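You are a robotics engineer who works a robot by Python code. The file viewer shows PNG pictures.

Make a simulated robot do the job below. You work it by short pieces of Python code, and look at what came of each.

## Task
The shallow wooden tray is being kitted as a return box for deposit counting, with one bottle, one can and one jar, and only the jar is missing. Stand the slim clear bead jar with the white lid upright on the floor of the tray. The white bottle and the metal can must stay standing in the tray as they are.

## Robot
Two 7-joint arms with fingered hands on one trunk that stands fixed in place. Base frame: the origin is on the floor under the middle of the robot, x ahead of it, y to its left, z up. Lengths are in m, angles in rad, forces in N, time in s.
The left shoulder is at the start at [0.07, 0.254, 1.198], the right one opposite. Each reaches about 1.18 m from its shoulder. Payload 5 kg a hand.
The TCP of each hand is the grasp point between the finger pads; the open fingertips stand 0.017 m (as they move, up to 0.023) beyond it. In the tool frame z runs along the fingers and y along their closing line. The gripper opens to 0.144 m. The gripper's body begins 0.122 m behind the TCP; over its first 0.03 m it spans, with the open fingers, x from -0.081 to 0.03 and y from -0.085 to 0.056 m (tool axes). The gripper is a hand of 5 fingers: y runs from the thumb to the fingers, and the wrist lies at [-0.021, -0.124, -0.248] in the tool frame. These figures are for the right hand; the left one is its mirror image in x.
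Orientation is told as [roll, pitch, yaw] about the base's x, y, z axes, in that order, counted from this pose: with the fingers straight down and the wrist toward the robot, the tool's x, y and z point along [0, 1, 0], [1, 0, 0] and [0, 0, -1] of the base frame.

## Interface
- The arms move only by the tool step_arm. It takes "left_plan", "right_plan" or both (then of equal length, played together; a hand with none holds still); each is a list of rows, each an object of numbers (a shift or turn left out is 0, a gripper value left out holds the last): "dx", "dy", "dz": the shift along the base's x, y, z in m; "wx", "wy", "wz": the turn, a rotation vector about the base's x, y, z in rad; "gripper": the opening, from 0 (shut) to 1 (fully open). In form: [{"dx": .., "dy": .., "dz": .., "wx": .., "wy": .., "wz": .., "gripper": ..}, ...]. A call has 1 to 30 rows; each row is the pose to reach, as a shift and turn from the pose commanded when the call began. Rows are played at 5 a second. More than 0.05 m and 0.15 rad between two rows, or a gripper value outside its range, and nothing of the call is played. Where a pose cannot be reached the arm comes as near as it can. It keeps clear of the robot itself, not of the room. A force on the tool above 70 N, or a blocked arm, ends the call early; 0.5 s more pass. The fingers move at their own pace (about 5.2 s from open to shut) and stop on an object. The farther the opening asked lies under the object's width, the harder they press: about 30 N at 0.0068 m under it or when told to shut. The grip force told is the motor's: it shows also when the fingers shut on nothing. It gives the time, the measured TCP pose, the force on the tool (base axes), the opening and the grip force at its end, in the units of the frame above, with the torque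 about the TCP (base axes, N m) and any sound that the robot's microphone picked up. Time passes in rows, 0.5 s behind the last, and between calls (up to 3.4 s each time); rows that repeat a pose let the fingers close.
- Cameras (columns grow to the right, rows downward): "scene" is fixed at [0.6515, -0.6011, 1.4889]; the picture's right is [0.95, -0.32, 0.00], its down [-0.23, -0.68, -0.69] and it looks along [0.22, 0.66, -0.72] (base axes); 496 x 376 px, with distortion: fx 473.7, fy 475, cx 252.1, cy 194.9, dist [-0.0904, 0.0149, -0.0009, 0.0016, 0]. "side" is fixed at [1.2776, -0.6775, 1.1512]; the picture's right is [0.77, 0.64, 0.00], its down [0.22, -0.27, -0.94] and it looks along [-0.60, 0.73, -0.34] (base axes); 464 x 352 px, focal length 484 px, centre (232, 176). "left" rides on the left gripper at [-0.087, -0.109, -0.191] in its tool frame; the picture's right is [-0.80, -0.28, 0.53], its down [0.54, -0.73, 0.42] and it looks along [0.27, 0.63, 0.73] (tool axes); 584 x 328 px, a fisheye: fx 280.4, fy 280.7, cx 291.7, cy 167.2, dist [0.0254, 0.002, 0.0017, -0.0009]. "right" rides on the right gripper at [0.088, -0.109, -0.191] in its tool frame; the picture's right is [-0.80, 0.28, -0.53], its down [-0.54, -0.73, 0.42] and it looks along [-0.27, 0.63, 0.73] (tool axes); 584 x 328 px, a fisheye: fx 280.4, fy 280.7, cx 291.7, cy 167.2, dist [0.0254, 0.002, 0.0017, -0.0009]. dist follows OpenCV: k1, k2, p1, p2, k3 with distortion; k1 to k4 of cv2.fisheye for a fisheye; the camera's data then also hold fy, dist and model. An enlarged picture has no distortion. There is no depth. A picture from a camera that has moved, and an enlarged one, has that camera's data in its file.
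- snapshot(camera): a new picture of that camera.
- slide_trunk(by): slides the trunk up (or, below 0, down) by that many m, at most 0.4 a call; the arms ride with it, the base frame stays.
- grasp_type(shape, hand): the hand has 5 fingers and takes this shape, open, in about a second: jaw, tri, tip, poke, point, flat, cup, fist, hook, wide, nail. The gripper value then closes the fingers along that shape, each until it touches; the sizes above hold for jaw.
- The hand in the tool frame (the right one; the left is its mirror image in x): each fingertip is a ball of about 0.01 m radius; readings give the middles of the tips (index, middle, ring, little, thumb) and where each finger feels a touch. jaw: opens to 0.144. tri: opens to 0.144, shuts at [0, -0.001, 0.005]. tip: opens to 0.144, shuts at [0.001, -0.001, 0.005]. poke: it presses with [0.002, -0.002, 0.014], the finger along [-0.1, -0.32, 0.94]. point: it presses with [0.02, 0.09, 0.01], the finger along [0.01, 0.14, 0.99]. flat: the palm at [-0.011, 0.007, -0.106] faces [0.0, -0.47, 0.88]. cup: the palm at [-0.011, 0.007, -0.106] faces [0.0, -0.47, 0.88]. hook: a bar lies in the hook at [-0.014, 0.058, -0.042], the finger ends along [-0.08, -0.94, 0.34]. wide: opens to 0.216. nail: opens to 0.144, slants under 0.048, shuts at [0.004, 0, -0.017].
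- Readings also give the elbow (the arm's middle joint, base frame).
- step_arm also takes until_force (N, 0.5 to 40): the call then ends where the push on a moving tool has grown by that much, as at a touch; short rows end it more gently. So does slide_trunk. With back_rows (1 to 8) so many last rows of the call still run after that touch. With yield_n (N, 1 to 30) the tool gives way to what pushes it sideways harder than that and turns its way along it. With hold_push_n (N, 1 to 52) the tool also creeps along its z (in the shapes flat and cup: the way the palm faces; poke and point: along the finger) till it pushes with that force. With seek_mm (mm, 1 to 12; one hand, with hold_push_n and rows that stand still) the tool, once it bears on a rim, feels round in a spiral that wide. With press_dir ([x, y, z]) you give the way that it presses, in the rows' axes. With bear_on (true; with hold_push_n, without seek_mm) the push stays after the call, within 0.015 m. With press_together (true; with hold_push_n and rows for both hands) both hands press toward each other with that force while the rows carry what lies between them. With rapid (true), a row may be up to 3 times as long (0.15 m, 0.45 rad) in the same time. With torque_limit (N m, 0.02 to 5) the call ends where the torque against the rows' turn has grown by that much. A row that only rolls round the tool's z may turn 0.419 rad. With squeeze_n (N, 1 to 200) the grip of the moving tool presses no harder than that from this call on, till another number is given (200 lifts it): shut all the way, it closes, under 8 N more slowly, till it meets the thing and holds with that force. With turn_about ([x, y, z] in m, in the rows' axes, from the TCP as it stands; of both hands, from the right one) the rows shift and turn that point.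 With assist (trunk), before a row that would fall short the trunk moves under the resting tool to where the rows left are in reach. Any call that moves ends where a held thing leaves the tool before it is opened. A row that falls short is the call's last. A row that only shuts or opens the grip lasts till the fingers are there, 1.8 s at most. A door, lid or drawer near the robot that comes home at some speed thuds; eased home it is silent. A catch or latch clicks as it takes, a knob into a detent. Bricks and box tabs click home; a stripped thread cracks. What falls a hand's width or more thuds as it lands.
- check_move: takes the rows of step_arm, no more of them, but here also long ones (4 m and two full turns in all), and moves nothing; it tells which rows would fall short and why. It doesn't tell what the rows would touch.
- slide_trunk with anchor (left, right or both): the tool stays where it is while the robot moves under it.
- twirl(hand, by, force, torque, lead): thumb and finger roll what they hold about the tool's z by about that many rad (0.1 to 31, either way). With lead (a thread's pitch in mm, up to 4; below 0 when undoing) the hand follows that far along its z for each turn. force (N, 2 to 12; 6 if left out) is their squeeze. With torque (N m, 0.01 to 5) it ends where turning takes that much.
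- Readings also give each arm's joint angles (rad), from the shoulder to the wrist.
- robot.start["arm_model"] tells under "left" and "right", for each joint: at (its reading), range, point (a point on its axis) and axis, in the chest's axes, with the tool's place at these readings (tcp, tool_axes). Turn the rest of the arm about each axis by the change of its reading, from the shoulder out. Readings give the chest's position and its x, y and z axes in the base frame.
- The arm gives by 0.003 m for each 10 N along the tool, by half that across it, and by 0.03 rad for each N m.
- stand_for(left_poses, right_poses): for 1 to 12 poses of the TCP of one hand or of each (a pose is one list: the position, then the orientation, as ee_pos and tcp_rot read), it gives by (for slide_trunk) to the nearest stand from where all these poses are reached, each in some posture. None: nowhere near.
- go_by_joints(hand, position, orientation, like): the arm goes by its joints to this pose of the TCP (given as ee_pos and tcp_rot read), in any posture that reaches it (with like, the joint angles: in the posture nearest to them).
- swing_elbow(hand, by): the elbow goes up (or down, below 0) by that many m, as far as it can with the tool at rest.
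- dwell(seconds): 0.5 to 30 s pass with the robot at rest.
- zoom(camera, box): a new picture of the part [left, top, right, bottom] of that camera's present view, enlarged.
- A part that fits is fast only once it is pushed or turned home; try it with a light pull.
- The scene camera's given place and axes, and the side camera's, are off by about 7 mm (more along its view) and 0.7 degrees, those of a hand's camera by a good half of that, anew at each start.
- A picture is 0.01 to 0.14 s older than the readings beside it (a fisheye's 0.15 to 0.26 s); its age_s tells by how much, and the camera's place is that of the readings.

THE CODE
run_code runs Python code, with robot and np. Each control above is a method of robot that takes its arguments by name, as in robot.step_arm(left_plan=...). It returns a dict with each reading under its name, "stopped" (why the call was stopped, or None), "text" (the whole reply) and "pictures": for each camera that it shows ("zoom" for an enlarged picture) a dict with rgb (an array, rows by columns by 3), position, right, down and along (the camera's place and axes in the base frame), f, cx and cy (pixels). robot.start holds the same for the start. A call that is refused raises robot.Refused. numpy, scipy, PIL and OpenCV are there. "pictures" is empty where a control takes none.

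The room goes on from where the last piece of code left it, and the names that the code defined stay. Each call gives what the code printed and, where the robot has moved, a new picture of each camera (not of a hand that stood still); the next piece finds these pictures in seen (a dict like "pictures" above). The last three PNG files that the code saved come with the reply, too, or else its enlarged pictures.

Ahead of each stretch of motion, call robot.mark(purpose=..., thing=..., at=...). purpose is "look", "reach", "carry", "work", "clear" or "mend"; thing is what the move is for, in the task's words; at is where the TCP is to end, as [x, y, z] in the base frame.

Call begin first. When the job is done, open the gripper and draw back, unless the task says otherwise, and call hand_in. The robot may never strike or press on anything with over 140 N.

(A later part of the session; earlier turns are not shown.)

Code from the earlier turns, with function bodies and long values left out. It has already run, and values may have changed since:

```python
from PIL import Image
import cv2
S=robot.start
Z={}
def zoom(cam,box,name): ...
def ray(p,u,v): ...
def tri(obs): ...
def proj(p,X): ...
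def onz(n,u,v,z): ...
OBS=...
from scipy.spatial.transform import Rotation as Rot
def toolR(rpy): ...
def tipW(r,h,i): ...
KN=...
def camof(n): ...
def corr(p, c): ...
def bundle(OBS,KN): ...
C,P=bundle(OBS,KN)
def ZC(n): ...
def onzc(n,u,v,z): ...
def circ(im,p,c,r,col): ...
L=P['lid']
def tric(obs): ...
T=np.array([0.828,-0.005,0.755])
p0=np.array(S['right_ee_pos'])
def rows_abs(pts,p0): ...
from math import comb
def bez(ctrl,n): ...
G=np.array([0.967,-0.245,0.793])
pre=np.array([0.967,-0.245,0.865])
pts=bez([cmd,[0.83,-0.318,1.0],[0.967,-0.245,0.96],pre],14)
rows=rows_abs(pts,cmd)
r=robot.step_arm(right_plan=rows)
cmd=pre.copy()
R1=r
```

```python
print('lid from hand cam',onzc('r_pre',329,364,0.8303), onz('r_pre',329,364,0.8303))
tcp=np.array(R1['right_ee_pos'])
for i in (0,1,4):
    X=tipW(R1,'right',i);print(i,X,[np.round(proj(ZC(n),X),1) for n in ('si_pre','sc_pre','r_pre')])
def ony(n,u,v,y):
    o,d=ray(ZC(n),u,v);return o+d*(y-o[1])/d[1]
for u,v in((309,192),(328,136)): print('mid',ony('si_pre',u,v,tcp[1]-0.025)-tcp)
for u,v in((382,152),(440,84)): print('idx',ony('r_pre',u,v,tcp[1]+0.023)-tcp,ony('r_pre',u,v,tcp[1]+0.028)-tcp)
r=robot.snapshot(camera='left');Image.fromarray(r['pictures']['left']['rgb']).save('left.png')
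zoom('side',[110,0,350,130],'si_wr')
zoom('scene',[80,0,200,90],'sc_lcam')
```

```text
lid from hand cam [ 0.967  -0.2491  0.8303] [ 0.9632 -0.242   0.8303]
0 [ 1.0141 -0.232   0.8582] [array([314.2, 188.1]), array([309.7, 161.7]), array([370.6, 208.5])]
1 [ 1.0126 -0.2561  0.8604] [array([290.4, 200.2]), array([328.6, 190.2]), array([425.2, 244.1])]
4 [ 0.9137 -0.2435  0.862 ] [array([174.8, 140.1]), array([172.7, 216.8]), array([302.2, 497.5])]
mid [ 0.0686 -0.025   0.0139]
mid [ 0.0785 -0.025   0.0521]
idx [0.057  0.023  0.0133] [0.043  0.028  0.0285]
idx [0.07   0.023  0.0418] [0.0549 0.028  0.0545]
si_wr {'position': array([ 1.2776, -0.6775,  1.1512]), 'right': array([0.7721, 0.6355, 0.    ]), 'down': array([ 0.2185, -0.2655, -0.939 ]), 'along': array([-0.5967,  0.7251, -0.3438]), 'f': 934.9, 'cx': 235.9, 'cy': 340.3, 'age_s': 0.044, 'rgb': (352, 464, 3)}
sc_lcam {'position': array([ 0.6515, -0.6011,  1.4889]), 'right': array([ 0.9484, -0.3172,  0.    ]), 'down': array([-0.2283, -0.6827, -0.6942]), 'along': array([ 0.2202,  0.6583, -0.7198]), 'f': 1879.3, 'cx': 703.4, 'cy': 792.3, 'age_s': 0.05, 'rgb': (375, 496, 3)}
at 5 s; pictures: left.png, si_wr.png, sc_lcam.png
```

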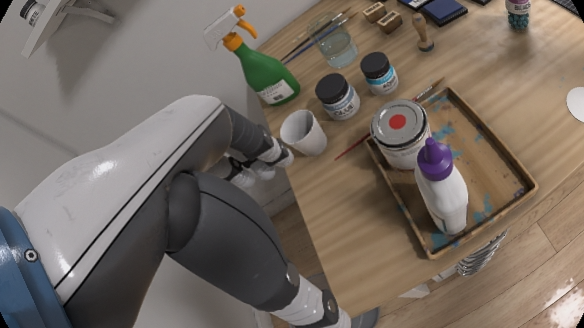

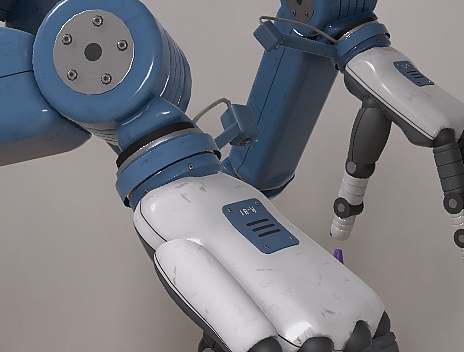

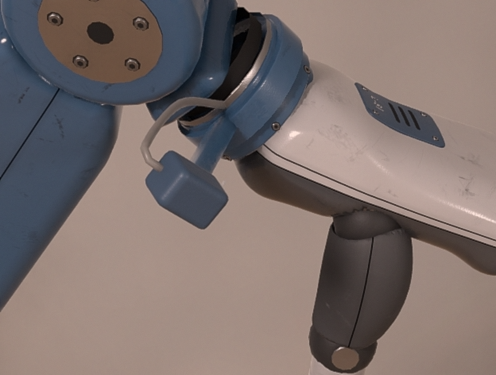

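```python
G=np.array([0.967,-0.2487,0.793])
pts=bez([tcp,[G[0],G[1],0.85],[G[0],G[1],0.83],G],6)
robot.mark(purpose='reach',thing='bead jar',at=G.tolist())
r=robot.step_arm(right_plan=rows_abs(pts,tcp))
print(r['stopped'],r['right_ee_pos'],r['right_force'])
if r['stopped'] is None and np.linalg.norm(np.array(r['right_ee_pos'])-G)<0.004:
    r=robot.step_arm(right_plan=[dict(gripper=0.0)],squeeze_n=12)
print('\n'.join(l for l in r['text'].split('\n') if not l.startswith('left')))
R2=r
zoom('side',[200,232,320,352],'si_g')
zoom('scene',[310,230,420,330],'sc_g')
zoom('right',[180,130,360,310],'r_g')
```

```text
None [0.9676, -0.249, 0.792] [-0.7, 0.1, 0.0]
t: 9.0
right_ee_pos: [0.9677, -0.249, 0.7925]
right_tcp_rot: [-0.001, 0.003, 0.0]
right_force: [0.1, 0.0, 0.7]
right_mean force: [-0.05, 0.08, -0.02]
right_moment: [-0.03, 0.03, 0.01]
right_grip_width: 0.0346
right_finger_force: 9.6
right_shape: tri
right_fingertips: [[0.0123, 0.0252, 0.0063], [-0.0125, 0.0271, 0.0054], [-0.0348, -0.0101, -0.0845], [-0.0511, -0.0103, -0.0942], [-0.0002, -0.0306, 0.0042]]
right_touch: [[0.0087, 0.0167, 0.0061], [-0.0094, 0.0187, 0.0056], -, -, [-0.0015, -0.0228, 0.0041]]
right_joint angles: [1.063, 0.513, -0.97, 1.204, -2.44, 1.136, -2.566]
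right_elbow: [0.4456, -0.4577, 1.0127]
right joints allow a turn about the tool's z of: [1.571, -0.349]
trunk travel left (down, up): [-0.296, 0.644]
chest position: [0.0079, 0.0003, 1.1977]
chest axes: [[1.0, 0.0, -0.0066], [0.0, 1.0, 0.0005], [0.0066, -0.0005, 1.0]]
si_g {'position': array([ 1.2776, -0.6775,  1.1512]), 'right': array([0.7721, 0.6355, 0.    ]), 'down': array([ 0.2185, -0.2655, -0.939 ]), 'along': array([-0.5967,  0.7251, -0.3438]), 'f': 1418.4, 'cx': 149.9, 'cy': -164.3, 'age_s': 0.038, 'rgb': (352, 464, 3)}
sc_g {'position': array([ 0.6515, -0.6011,  1.4889]), 'right': array([ 0.9484, -0.3172,  0.    ]), 'down': array([-0.2283, -0.6827, -0.6942]), 'along': array([ 0.2202,  0.6583, -0.7198]), 'f': 1738.3, 'cx': -172.0, 'cy': -128.9, 'age_s': 0.043, 'rgb': (375, 496, 3)}
r_g {'position': array([ 0.8575, -0.1605,  0.9824]), 'right': array([ 0.2847, -0.7973,  0.5322]), 'down': array([-0.7271, -0.5415, -0.4221]), 'along': array([ 0.6247, -0.2667, -0.7339]), 'f': 801.7, 'cx': 367.1, 'cy': 113.4, 'age_s': 0.159, 'rgb': (584, 584, 3)}
at 9 s; pictures: scene, right, side, si_g.png, sc_g.png, r_g.png
```

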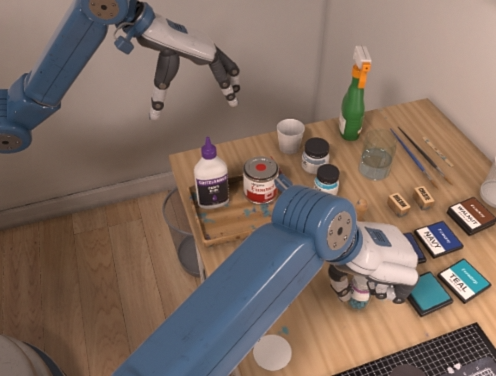

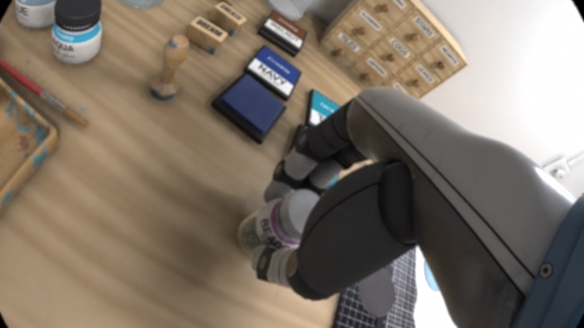

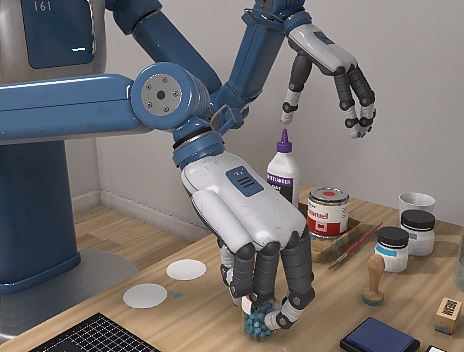

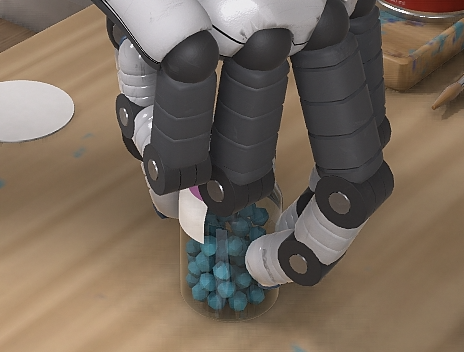

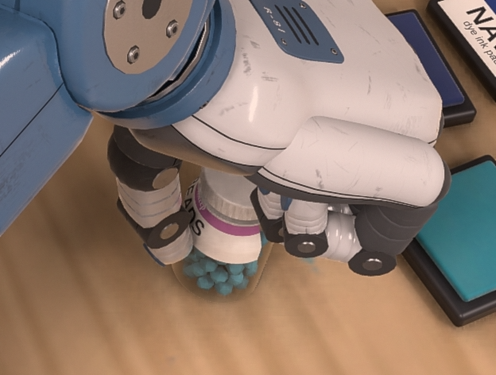

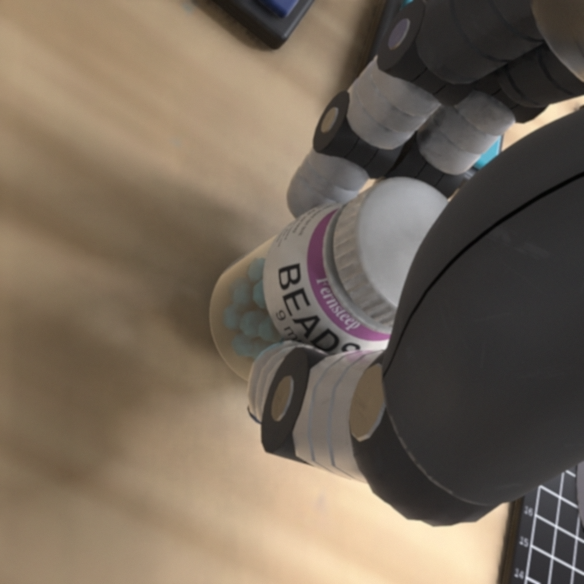

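```python
print('left cam box',tric([('sc_lcam',187,190),('si_wr',272,34)]))
def fk(h,q,r):
    m=S['arm_model'][h];Tm=np.eye(4);out=[]
    Cw=np.array(r['chest axes']).T;c0=np.array(r['chest position'])
    for i in range(7):
        a=np.array(m['axis'][i]);p=np.array(m['point'][i])
        out.append((c0+Cw@(Tm[:3,:3]@p+Tm[:3,3]),Cw@Tm[:3,:3]@a))
        Rm=Rot.from_rotvec(a/np.linalg.norm(a)*(q[i]-m['at'][i])).as_matrix()
        A=np.eye(4);A[:3,:3]=Rm;A[:3,3]=p-Rm@p;Tm=Tm@A
    return out,c0+Cw@(Tm[:3,:3]@np.array(m['tcp'])+Tm[:3,3])
o,t=fk('right',R2['right_joint angles'],R2);print(o[5],t)
zoom('side',[110,40,290,180],'si_w2');zoom('scene',[250,160,390,280],'sc_w2')
off=np.array(R2['right_ee_pos'])-t
for n in('si_w2','sc_w2'):
    im=Z[n]['rgb'].copy();p=ZC(n);c,a=o[5];c=c+off
    e1=np.cross(a,[0,0,1]);e1/=np.linalg.norm(e1);e2=np.cross(a,e1)
    for s in(-0.04,0.04):
        pts=[proj(p,c+s*a+0.042*(np.cos(w)*e1+np.sin(w)*e2)) for w in np.linspace(0,6.283,50)]
        cv2.polylines(im,[np.array(pts).astype(np.int32)],True,(255,255,0),1)
    Image.fromarray(im).save('o_'+n+'.png')
tcp=np.array(R2['right_ee_pos'])
H=np.array([0.800,-0.007,0.822])
pts=bez([tcp,[tcp[0],tcp[1],0.87],[0.82,-0.04,0.85],[H[0],H[1],0.85],H],15)
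rows=rows_abs(pts,tcp)
for i,w in enumerate(rows): w['wz']=float(-0.06*(1-np.cos(np.pi*np.clip((i-1)/11,0,1)))/2)
print(pts)
print(robot.check_move(right_plan=rows)['text'])
```

```text
left cam box (array([0.6774, 0.0999, 1.122 ]), [0.0018, 0.0018])
(array([ 0.8381, -0.2677,  1.0461]), array([-0.4347,  0.838 , -0.3299])) [ 0.9633 -0.2465  0.7983]
si_w2 {'position': array([ 1.2776, -0.6775,  1.1512]), 'right': array([0.7721, 0.6355, 0.    ]), 'down': array([ 0.2185, -0.2655, -0.939 ]), 'along': array([-0.5967,  0.7251, -0.3438]), 'f': 1215.8, 'cx': 312.5, 'cy': 341.9, 'age_s': 0.038, 'rgb': (352, 464, 3)}
sc_w2 {'position': array([ 0.6515, -0.6011,  1.4889]), 'right': array([ 0.9484, -0.3172,  0.    ]), 'down': array([-0.2283, -0.6827, -0.6942]), 'along': array([ 0.2202,  0.6583, -0.7198]), 'f': 1471.5, 'cx': 35.0, 'cy': 108.6, 'age_s': 0.043, 'rgb': (375, 496, 3)}
[[ 0.9676 -0.2488  0.7961]
 [ 0.9658 -0.2463  0.8061]
 [ 0.9593 -0.2372  0.8189]
 [ 0.9479 -0.2209  0.83  ]
 [ 0.9327 -0.1993  0.8383]
 [ 0.9151 -0.1742  0.8441]
 [ 0.8961 -0.147   0.8477]
 [ 0.8766 -0.119   0.8494]
 [ 0.8575 -0.0915  0.8496]
 [ 0.8398 -0.0659  0.8483]
 [ 0.8242 -0.0432  0.8457]
 [ 0.8116 -0.0246  0.8413]
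 [ 0.8031 -0.0117  0.8344]
 [ 0.8001 -0.0072  0.8256]
 [ 0.8    -0.007   0.822 ]]
every row is in reach
right fingertips at the last pose, as now bent (base frame): [[0.826, 0.003, 0.817], [0.826, -0.021, 0.817], [0.788, -0.041, 0.908], [0.787, -0.057, 0.917], [0.769, -0.005, 0.819]]
at 9 s; pictures: scene, side, sc_w2.png, o_si_w2.png, o_sc_w2.png
```

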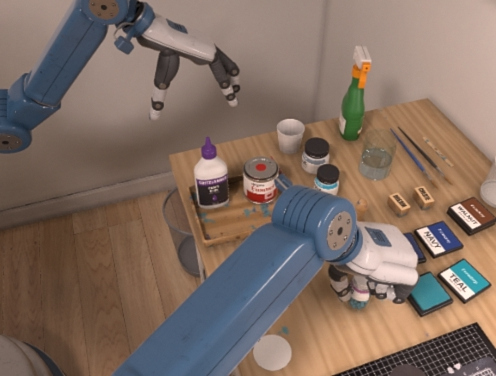

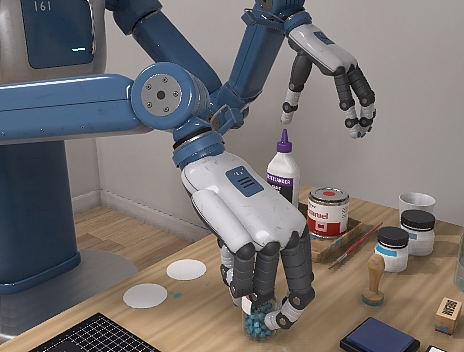

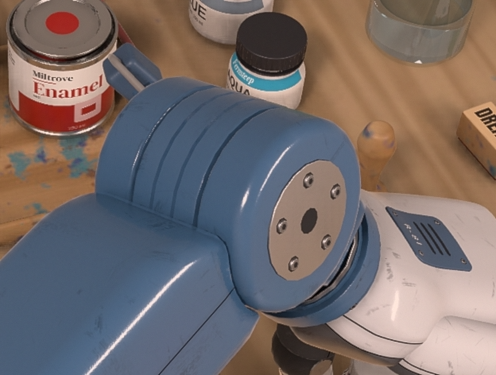

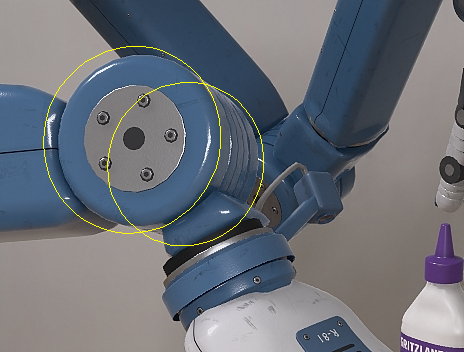

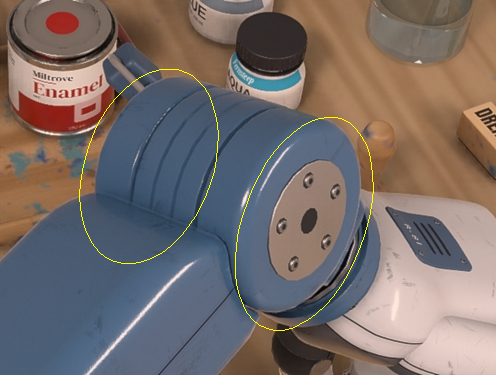

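```python
H=np.array([0.800,-0.006,0.818])
pts=bez([tcp,[tcp[0],tcp[1],0.865],[0.82,-0.04,0.838],[H[0],H[1],0.842],H],15)
rows=rows_abs(pts,tcp)
for i,w in enumerate(rows): w['wz']=float(-0.09*(1-np.cos(np.pi*np.clip((i-1)/11,0,1)))/2)
robot.mark(purpose='carry',thing='bead jar',at=[0.800,-0.006,0.797])
r=robot.step_arm(right_plan=rows);R3=r
print(r['stopped']);print(r['text'])
zoom('side',[205,140,365,280],'si_h')
zoom('left',[370,70,550,250],'l_h')
zoom('right',[130,100,360,328],'r_h')
```

```text
None
t: 12.5
left_ee_pos: [0.7941, 0.1893, 0.9165]
left_tcp_rot: [-0.001, 0.001, -0.001]
left_force: [-0.4, -0.3, -0.2]
left_moment: [0.01, -0.01, 0.0]
left_grip_width: 0.1437
left_finger_force: 0.1
left_shape: jaw
left_fingertips: [[-0.0086, 0.0806, 0.005], [0.0162, 0.0817, 0.0059], [0.0391, 0.0831, 0.0005], [0.061, 0.0805, -0.0273], [-0.0006, -0.0825, 0.0026]]
left_joint angles: [0.688, 0.232, -0.295, 1.861, 0.241, -1.822, 0.354]
left_elbow: [0.3891, 0.3504, 0.8673]
right_ee_pos: [0.7984, -0.0062, 0.8184]
right_tcp_rot: [0.0, 0.0, -0.089]
right_force: [-0.6, 0.7, -1.4]
right_moment: [0.01, 0.0, 0.01]
right_grip_width: 0.0346
right_finger_force: 11.8
right_shape: tri
right_fingertips: [[0.0123, 0.0252, 0.0063], [-0.0128, 0.0269, 0.0055], [-0.0355, -0.0058, -0.0933], [-0.0537, -0.0078, -0.1], [-0.0002, -0.0306, 0.0042]]
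right_touch: [[0.0082, 0.017, 0.0064], [-0.0112, 0.0185, 0.0046], -, -, [-0.0014, -0.0231, 0.0037]]
right_joint angles: [1.087, 0.38, -1.21, 1.677, -2.621, 1.545, -1.937]
right_elbow: [0.4715, -0.3974, 1.0027]
right joints allow a turn about the tool's z of: [2.618, -0.873]
trunk travel left (down, up): [-0.296, 0.644]
chest position: [0.0075, 0.0001, 1.1971]
chest axes: [[1.0, 0.0, -0.0063], [0.0, 1.0, -0.0003], [0.0063, 0.0003, 1.0]]
si_h {'position': array([ 1.2776, -0.6775,  1.1512]), 'right': array([0.7721, 0.6355, 0.    ]), 'down': array([ 0.2185, -0.2655, -0.939 ]), 'along': array([-0.5967,  0.7251, -0.3438]), 'f': 1215.8, 'cx': 98.7, 'cy': 90.5, 'age_s': 0.038, 'rgb': (352, 464, 3)}
l_h {'position': array([0.6845, 0.101 , 1.1084]), 'right': array([-0.2843, -0.7963, -0.5339]), 'down': array([-0.7265,  0.5423, -0.422 ]), 'along': array([ 0.6256,  0.2679, -0.7327]), 'f': 556.6, 'cx': -159.4, 'cy': 314.4, 'age_s': 0.192, 'rgb': (584, 584, 3)}
r_h {'position': array([0.6991, 0.0916, 1.0098]), 'right': array([ 0.2128, -0.8182,  0.5342]), 'down': array([-0.7709, -0.4765, -0.4226]), 'along': array([ 0.6003, -0.3219, -0.7322]), 'f': 580.5, 'cx': 423.0, 'cy': 160.7, 'age_s': 0.16, 'rgb': (584, 584, 3)}
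at 13 s; pictures: scene, right, side, si_h.png, l_h.png, r_h.png
```

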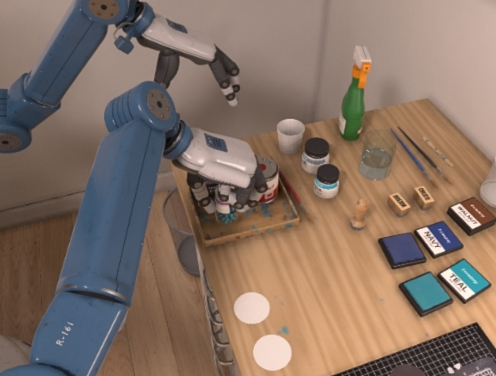

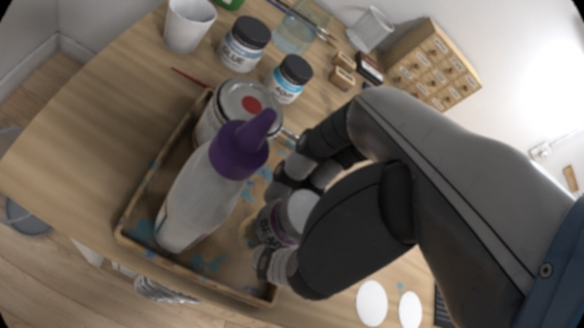

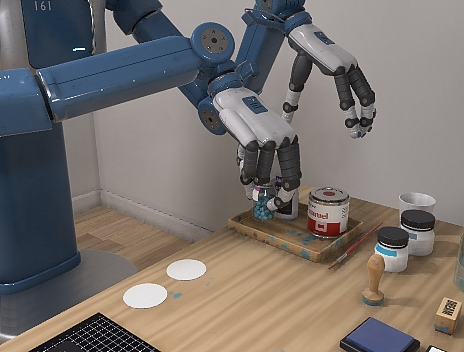

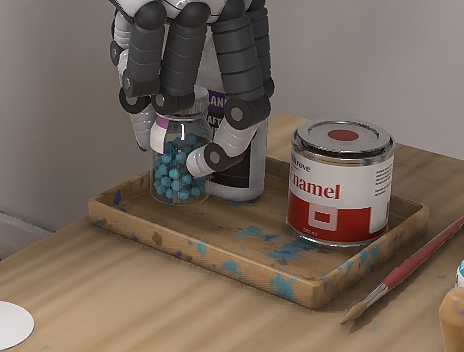

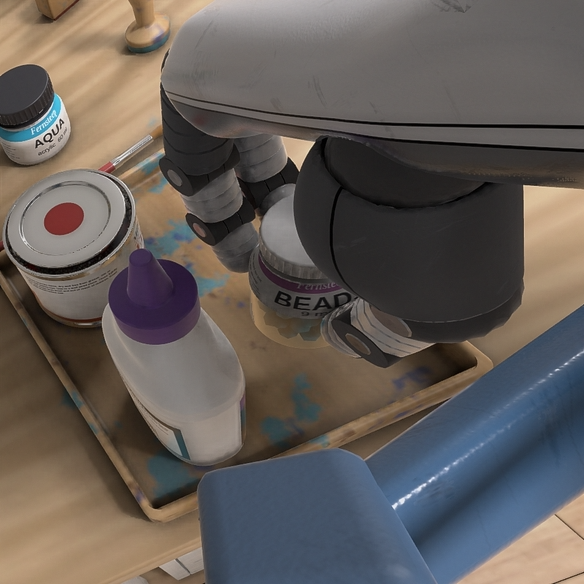

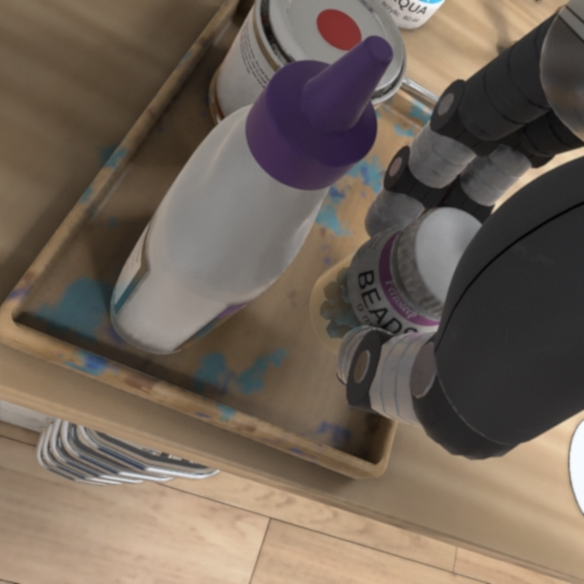

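```python
robot.mark(purpose='carry',thing='bead jar',at=[0.799,-0.006,0.797])
r=robot.step_arm(right_plan=[dict(dz=-d) for d in (0.005,0.010,0.014,0.017,0.019,0.021,0.0225,0.024,0.0255,0.027)],until_force=2.5);R4=r
print(r['stopped']);print('\n'.join(l for l in r['text'].split('\n') if not l.startswith('left')))
zoom('side',[220,160,320,250],'si_d')
zoom('scene',[185,175,275,255],'sc_d')
zoom('left',[420,120,540,240],'l_d')
```

```text
stopped in row 9 (right hand): the force on the tool changed by as much as was asked; the commanded pose now lies on the row's line, as far along as the tool got
t: 14.9
right_ee_pos: [0.7995, -0.0053, 0.7966]
right_tcp_rot: [0.002, 0.0, -0.089]
right_force: [0.7, -0.3, 1.1]
right_moment: [0.01, -0.02, -0.02]
right_grip_width: 0.0345
right_finger_force: 11.8
right_shape: tri
right_fingertips: [[0.0123, 0.0252, 0.0063], [-0.0128, 0.0269, 0.0055], [-0.0355, -0.0058, -0.0933], [-0.0537, -0.0078, -0.1], [-0.0002, -0.0306, 0.0042]]
right_touch: [[0.0088, 0.0167, 0.0063], [-0.0112, 0.0188, 0.0049], -, -, [-0.0016, -0.023, 0.0033]]
right_joint angles: [1.068, 0.382, -1.229, 1.662, -2.639, 1.511, -1.927]
right_elbow: [0.4671, -0.3969, 0.9953]
right joints allow a turn about the tool's z of: [1.222, -0.873]
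trunk travel left (down, up): [-0.296, 0.644]
chest position: [0.0074, 0.0001, 1.197]
chest axes: [[1.0, 0.0, -0.0062], [0.0, 1.0, -0.0003], [0.0062, 0.0003, 1.0]]
stopped in row 9 (right hand): the force on the tool changed by as much as was asked; the commanded pose now lies on the row's line, as far along as the tool got
si_d {'position': array([ 1.2776, -0.6775,  1.1512]), 'right': array([0.7721, 0.6355, 0.    ]), 'down': array([ 0.2185, -0.2655, -0.939 ]), 'along': array([-0.5967,  0.7251, -0.3438]), 'f': 1891.2, 'cx': 83.4, 'cy': 62.6, 'age_s': 0.038, 'rgb': (352, 464, 3)}
sc_d {'position': array([ 0.6515, -0.6011,  1.4889]), 'right': array([ 0.9484, -0.3172,  0.    ]), 'down': array([-0.2283, -0.6827, -0.6942]), 'along': array([ 0.2202,  0.6583, -0.7198]), 'f': 2219.1, 'cx': 352.1, 'cy': 93.2, 'age_s': 0.044, 'rgb': (375, 496, 3)}
l_d {'position': array([0.6847, 0.1011, 1.1082]), 'right': array([-0.2844, -0.7964, -0.5338]), 'down': array([-0.7266,  0.5423, -0.4218]), 'along': array([ 0.6254,  0.2679, -0.7329]), 'f': 804.7, 'cx': -394.2, 'cy': 239.8, 'age_s': 0.192, 'rgb': (584, 584, 3)}
at 15 s; pictures: scene, right, side, si_d.png, sc_d.png, l_d.png
```

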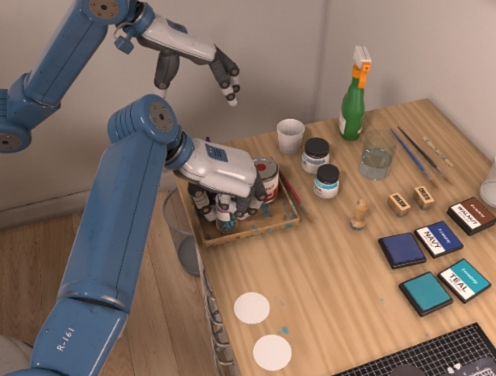

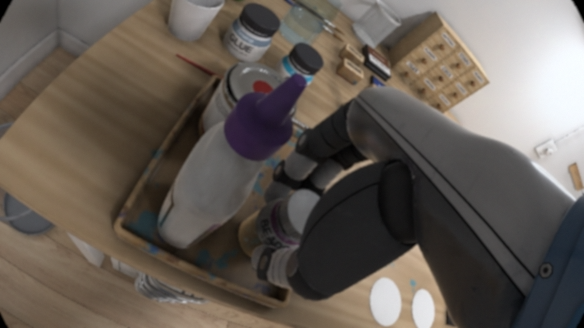

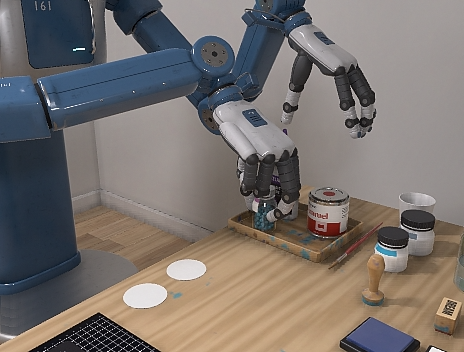

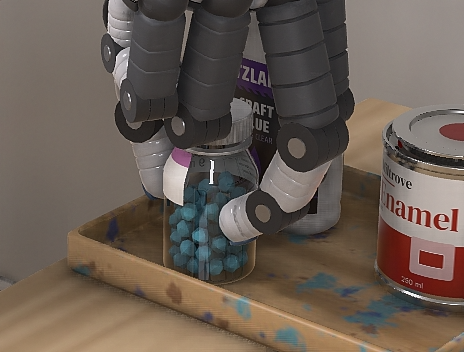

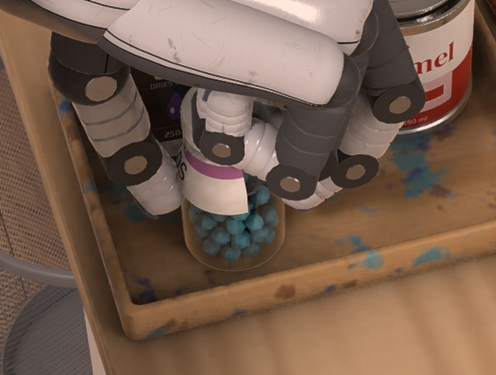

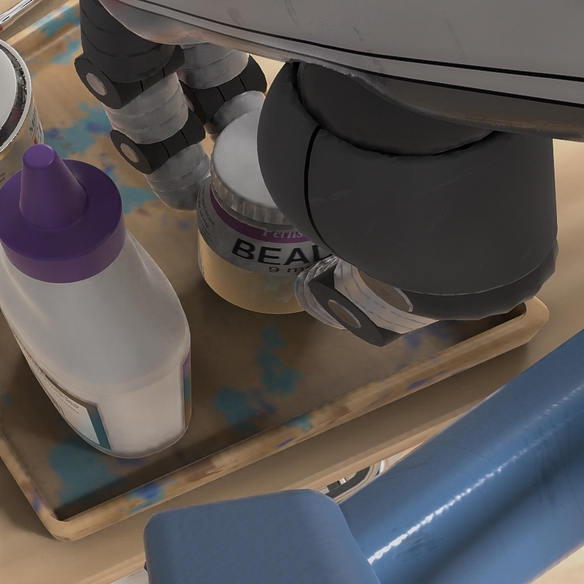

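```python
tcp=np.array(R4['right_ee_pos']);E=np.array([0.76,-0.23,0.95])
robot.mark(purpose='clear',thing='bead jar',at=E.tolist())
r=robot.step_arm(right_plan=[dict(gripper=0.48)])
print(r['stopped'],r['right_grip_width'],r.get('right_touch'),r['right_force'],r['right_fingertips'])
if r['stopped'] is None and r['right_grip_width']>0.062:
    pts=bez([tcp,tcp+[-0.002,-0.02,0.065],tcp+[-0.012,-0.11,0.115],E],12)
    rows=rows_abs(pts,tcp)
    for w,p in zip(rows,pts):
        if p[2]>0.865: w['gripper']=0.75
    r=robot.step_arm(right_plan=rows)
print(r['stopped']);print('\n'.join(l for l in r['text'].split('\n') if not l.startswith('left')))
zoom('side',[215,120,375,275],'si_end')
zoom('scene',[170,125,320,265],'sc_end')
zoom('left',[350,70,550,270],'l_end')
```

```text
None 0.0692 None [0.1, -0.3, -0.3] [[0.0116, 0.0436, 0.006], [-0.0128, 0.044, 0.0043], [-0.035, -0.0104, -0.0791], [-0.0513, -0.0121, -0.0885], [-0.0007, -0.0452, 0.0041]]
None
t: 19.7
right_ee_pos: [0.7595, -0.2313, 0.949]
right_tcp_rot: [0.005, 0.0, -0.087]
right_force: [0.5, -0.4, 0.3]
right_moment: [0.02, 0.0, 0.02]
right_grip_width: 0.108
right_finger_force: 0.0
right_shape: tri
right_fingertips: [[0.0117, 0.0639, 0.0056], [-0.0114, 0.064, 0.0041], [-0.035, -0.0104, -0.0791], [-0.0513, -0.0121, -0.0885], [0.0, -0.0654, 0.0041]]
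right_joint angles: [1.141, 0.827, -1.016, 1.97, -2.332, 1.566, -2.112]
right_elbow: [0.3841, -0.5771, 1.0728]
right joints allow a turn about the tool's z of: [5.411, -0.698]
trunk travel left (down, up): [-0.296, 0.644]
chest position: [0.0074, -0.0014, 1.1969]
chest axes: [[1.0, 0.0, -0.006], [0.0, 1.0, 0.0007], [0.006, -0.0007, 1.0]]
si_end {'position': array([ 1.2776, -0.6775,  1.1512]), 'right': array([0.7721, 0.6355, 0.    ]), 'down': array([ 0.2185, -0.2655, -0.939 ]), 'along': array([-0.5967,  0.7251, -0.3438]), 'f': 1098.1, 'cx': 88.9, 'cy': 127.2, 'age_s': 0.022, 'rgb': (352, 464, 3)}
sc_end {'position': array([ 0.6515, -0.6011,  1.4889]), 'right': array([ 0.9484, -0.3172,  0.    ]), 'down': array([-0.2283, -0.6827, -0.6942]), 'along': array([ 0.2202,  0.6583, -0.7198]), 'f': 1266.3, 'cx': 267.3, 'cy': 187.0, 'age_s': 0.028, 'rgb': (375, 496, 3)}
l_end {'position': array([0.6854, 0.1004, 1.1088]), 'right': array([-0.2868, -0.7949, -0.5347]), 'down': array([-0.7262,  0.5443, -0.4198]), 'along': array([ 0.6248,  0.2679, -0.7334]), 'f': 515.0, 'cx': -108.8, 'cy': 283.3, 'age_s': 0.176, 'rgb': (584, 584, 3)}
at 20 s; pictures: scene, right, side, si_end.png, sc_end.png, l_end.png
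```

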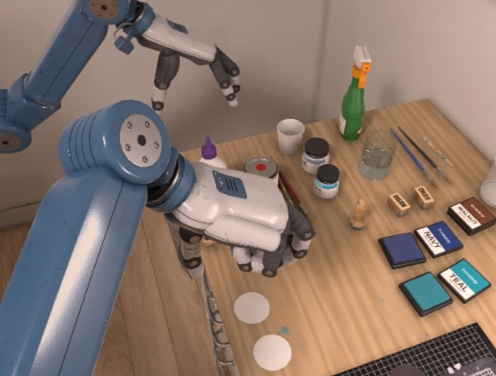

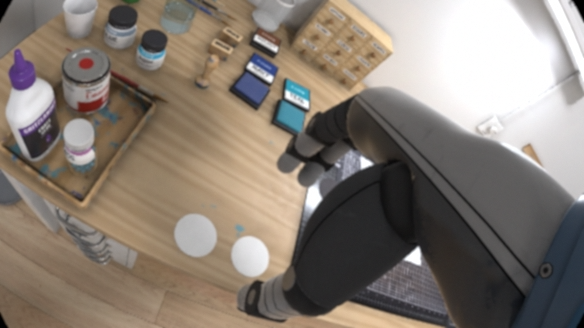

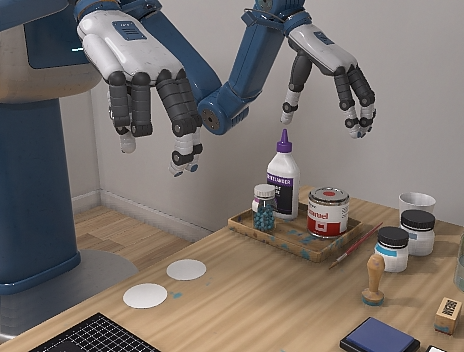

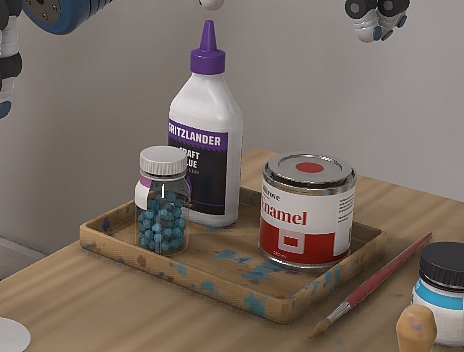

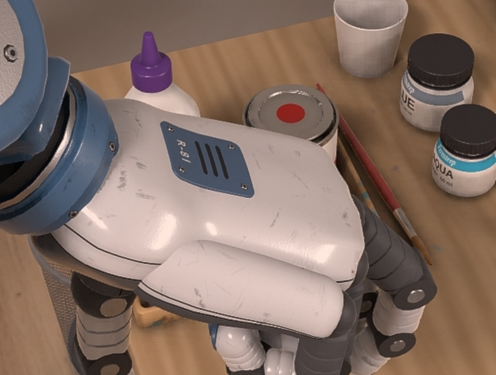

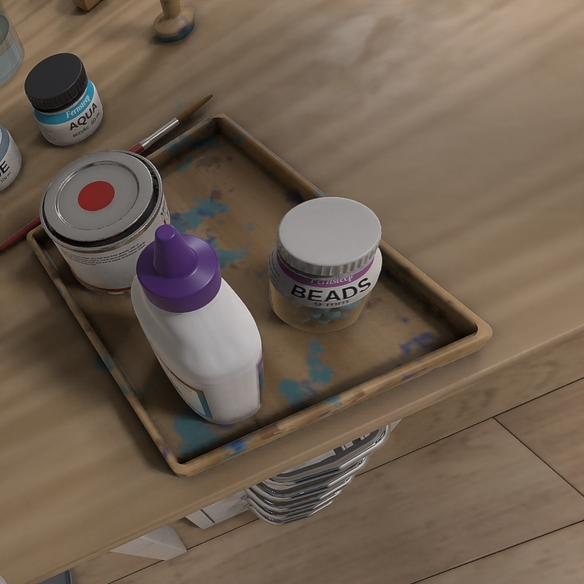

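Request:
hand_in()

```text
Handed in.
```

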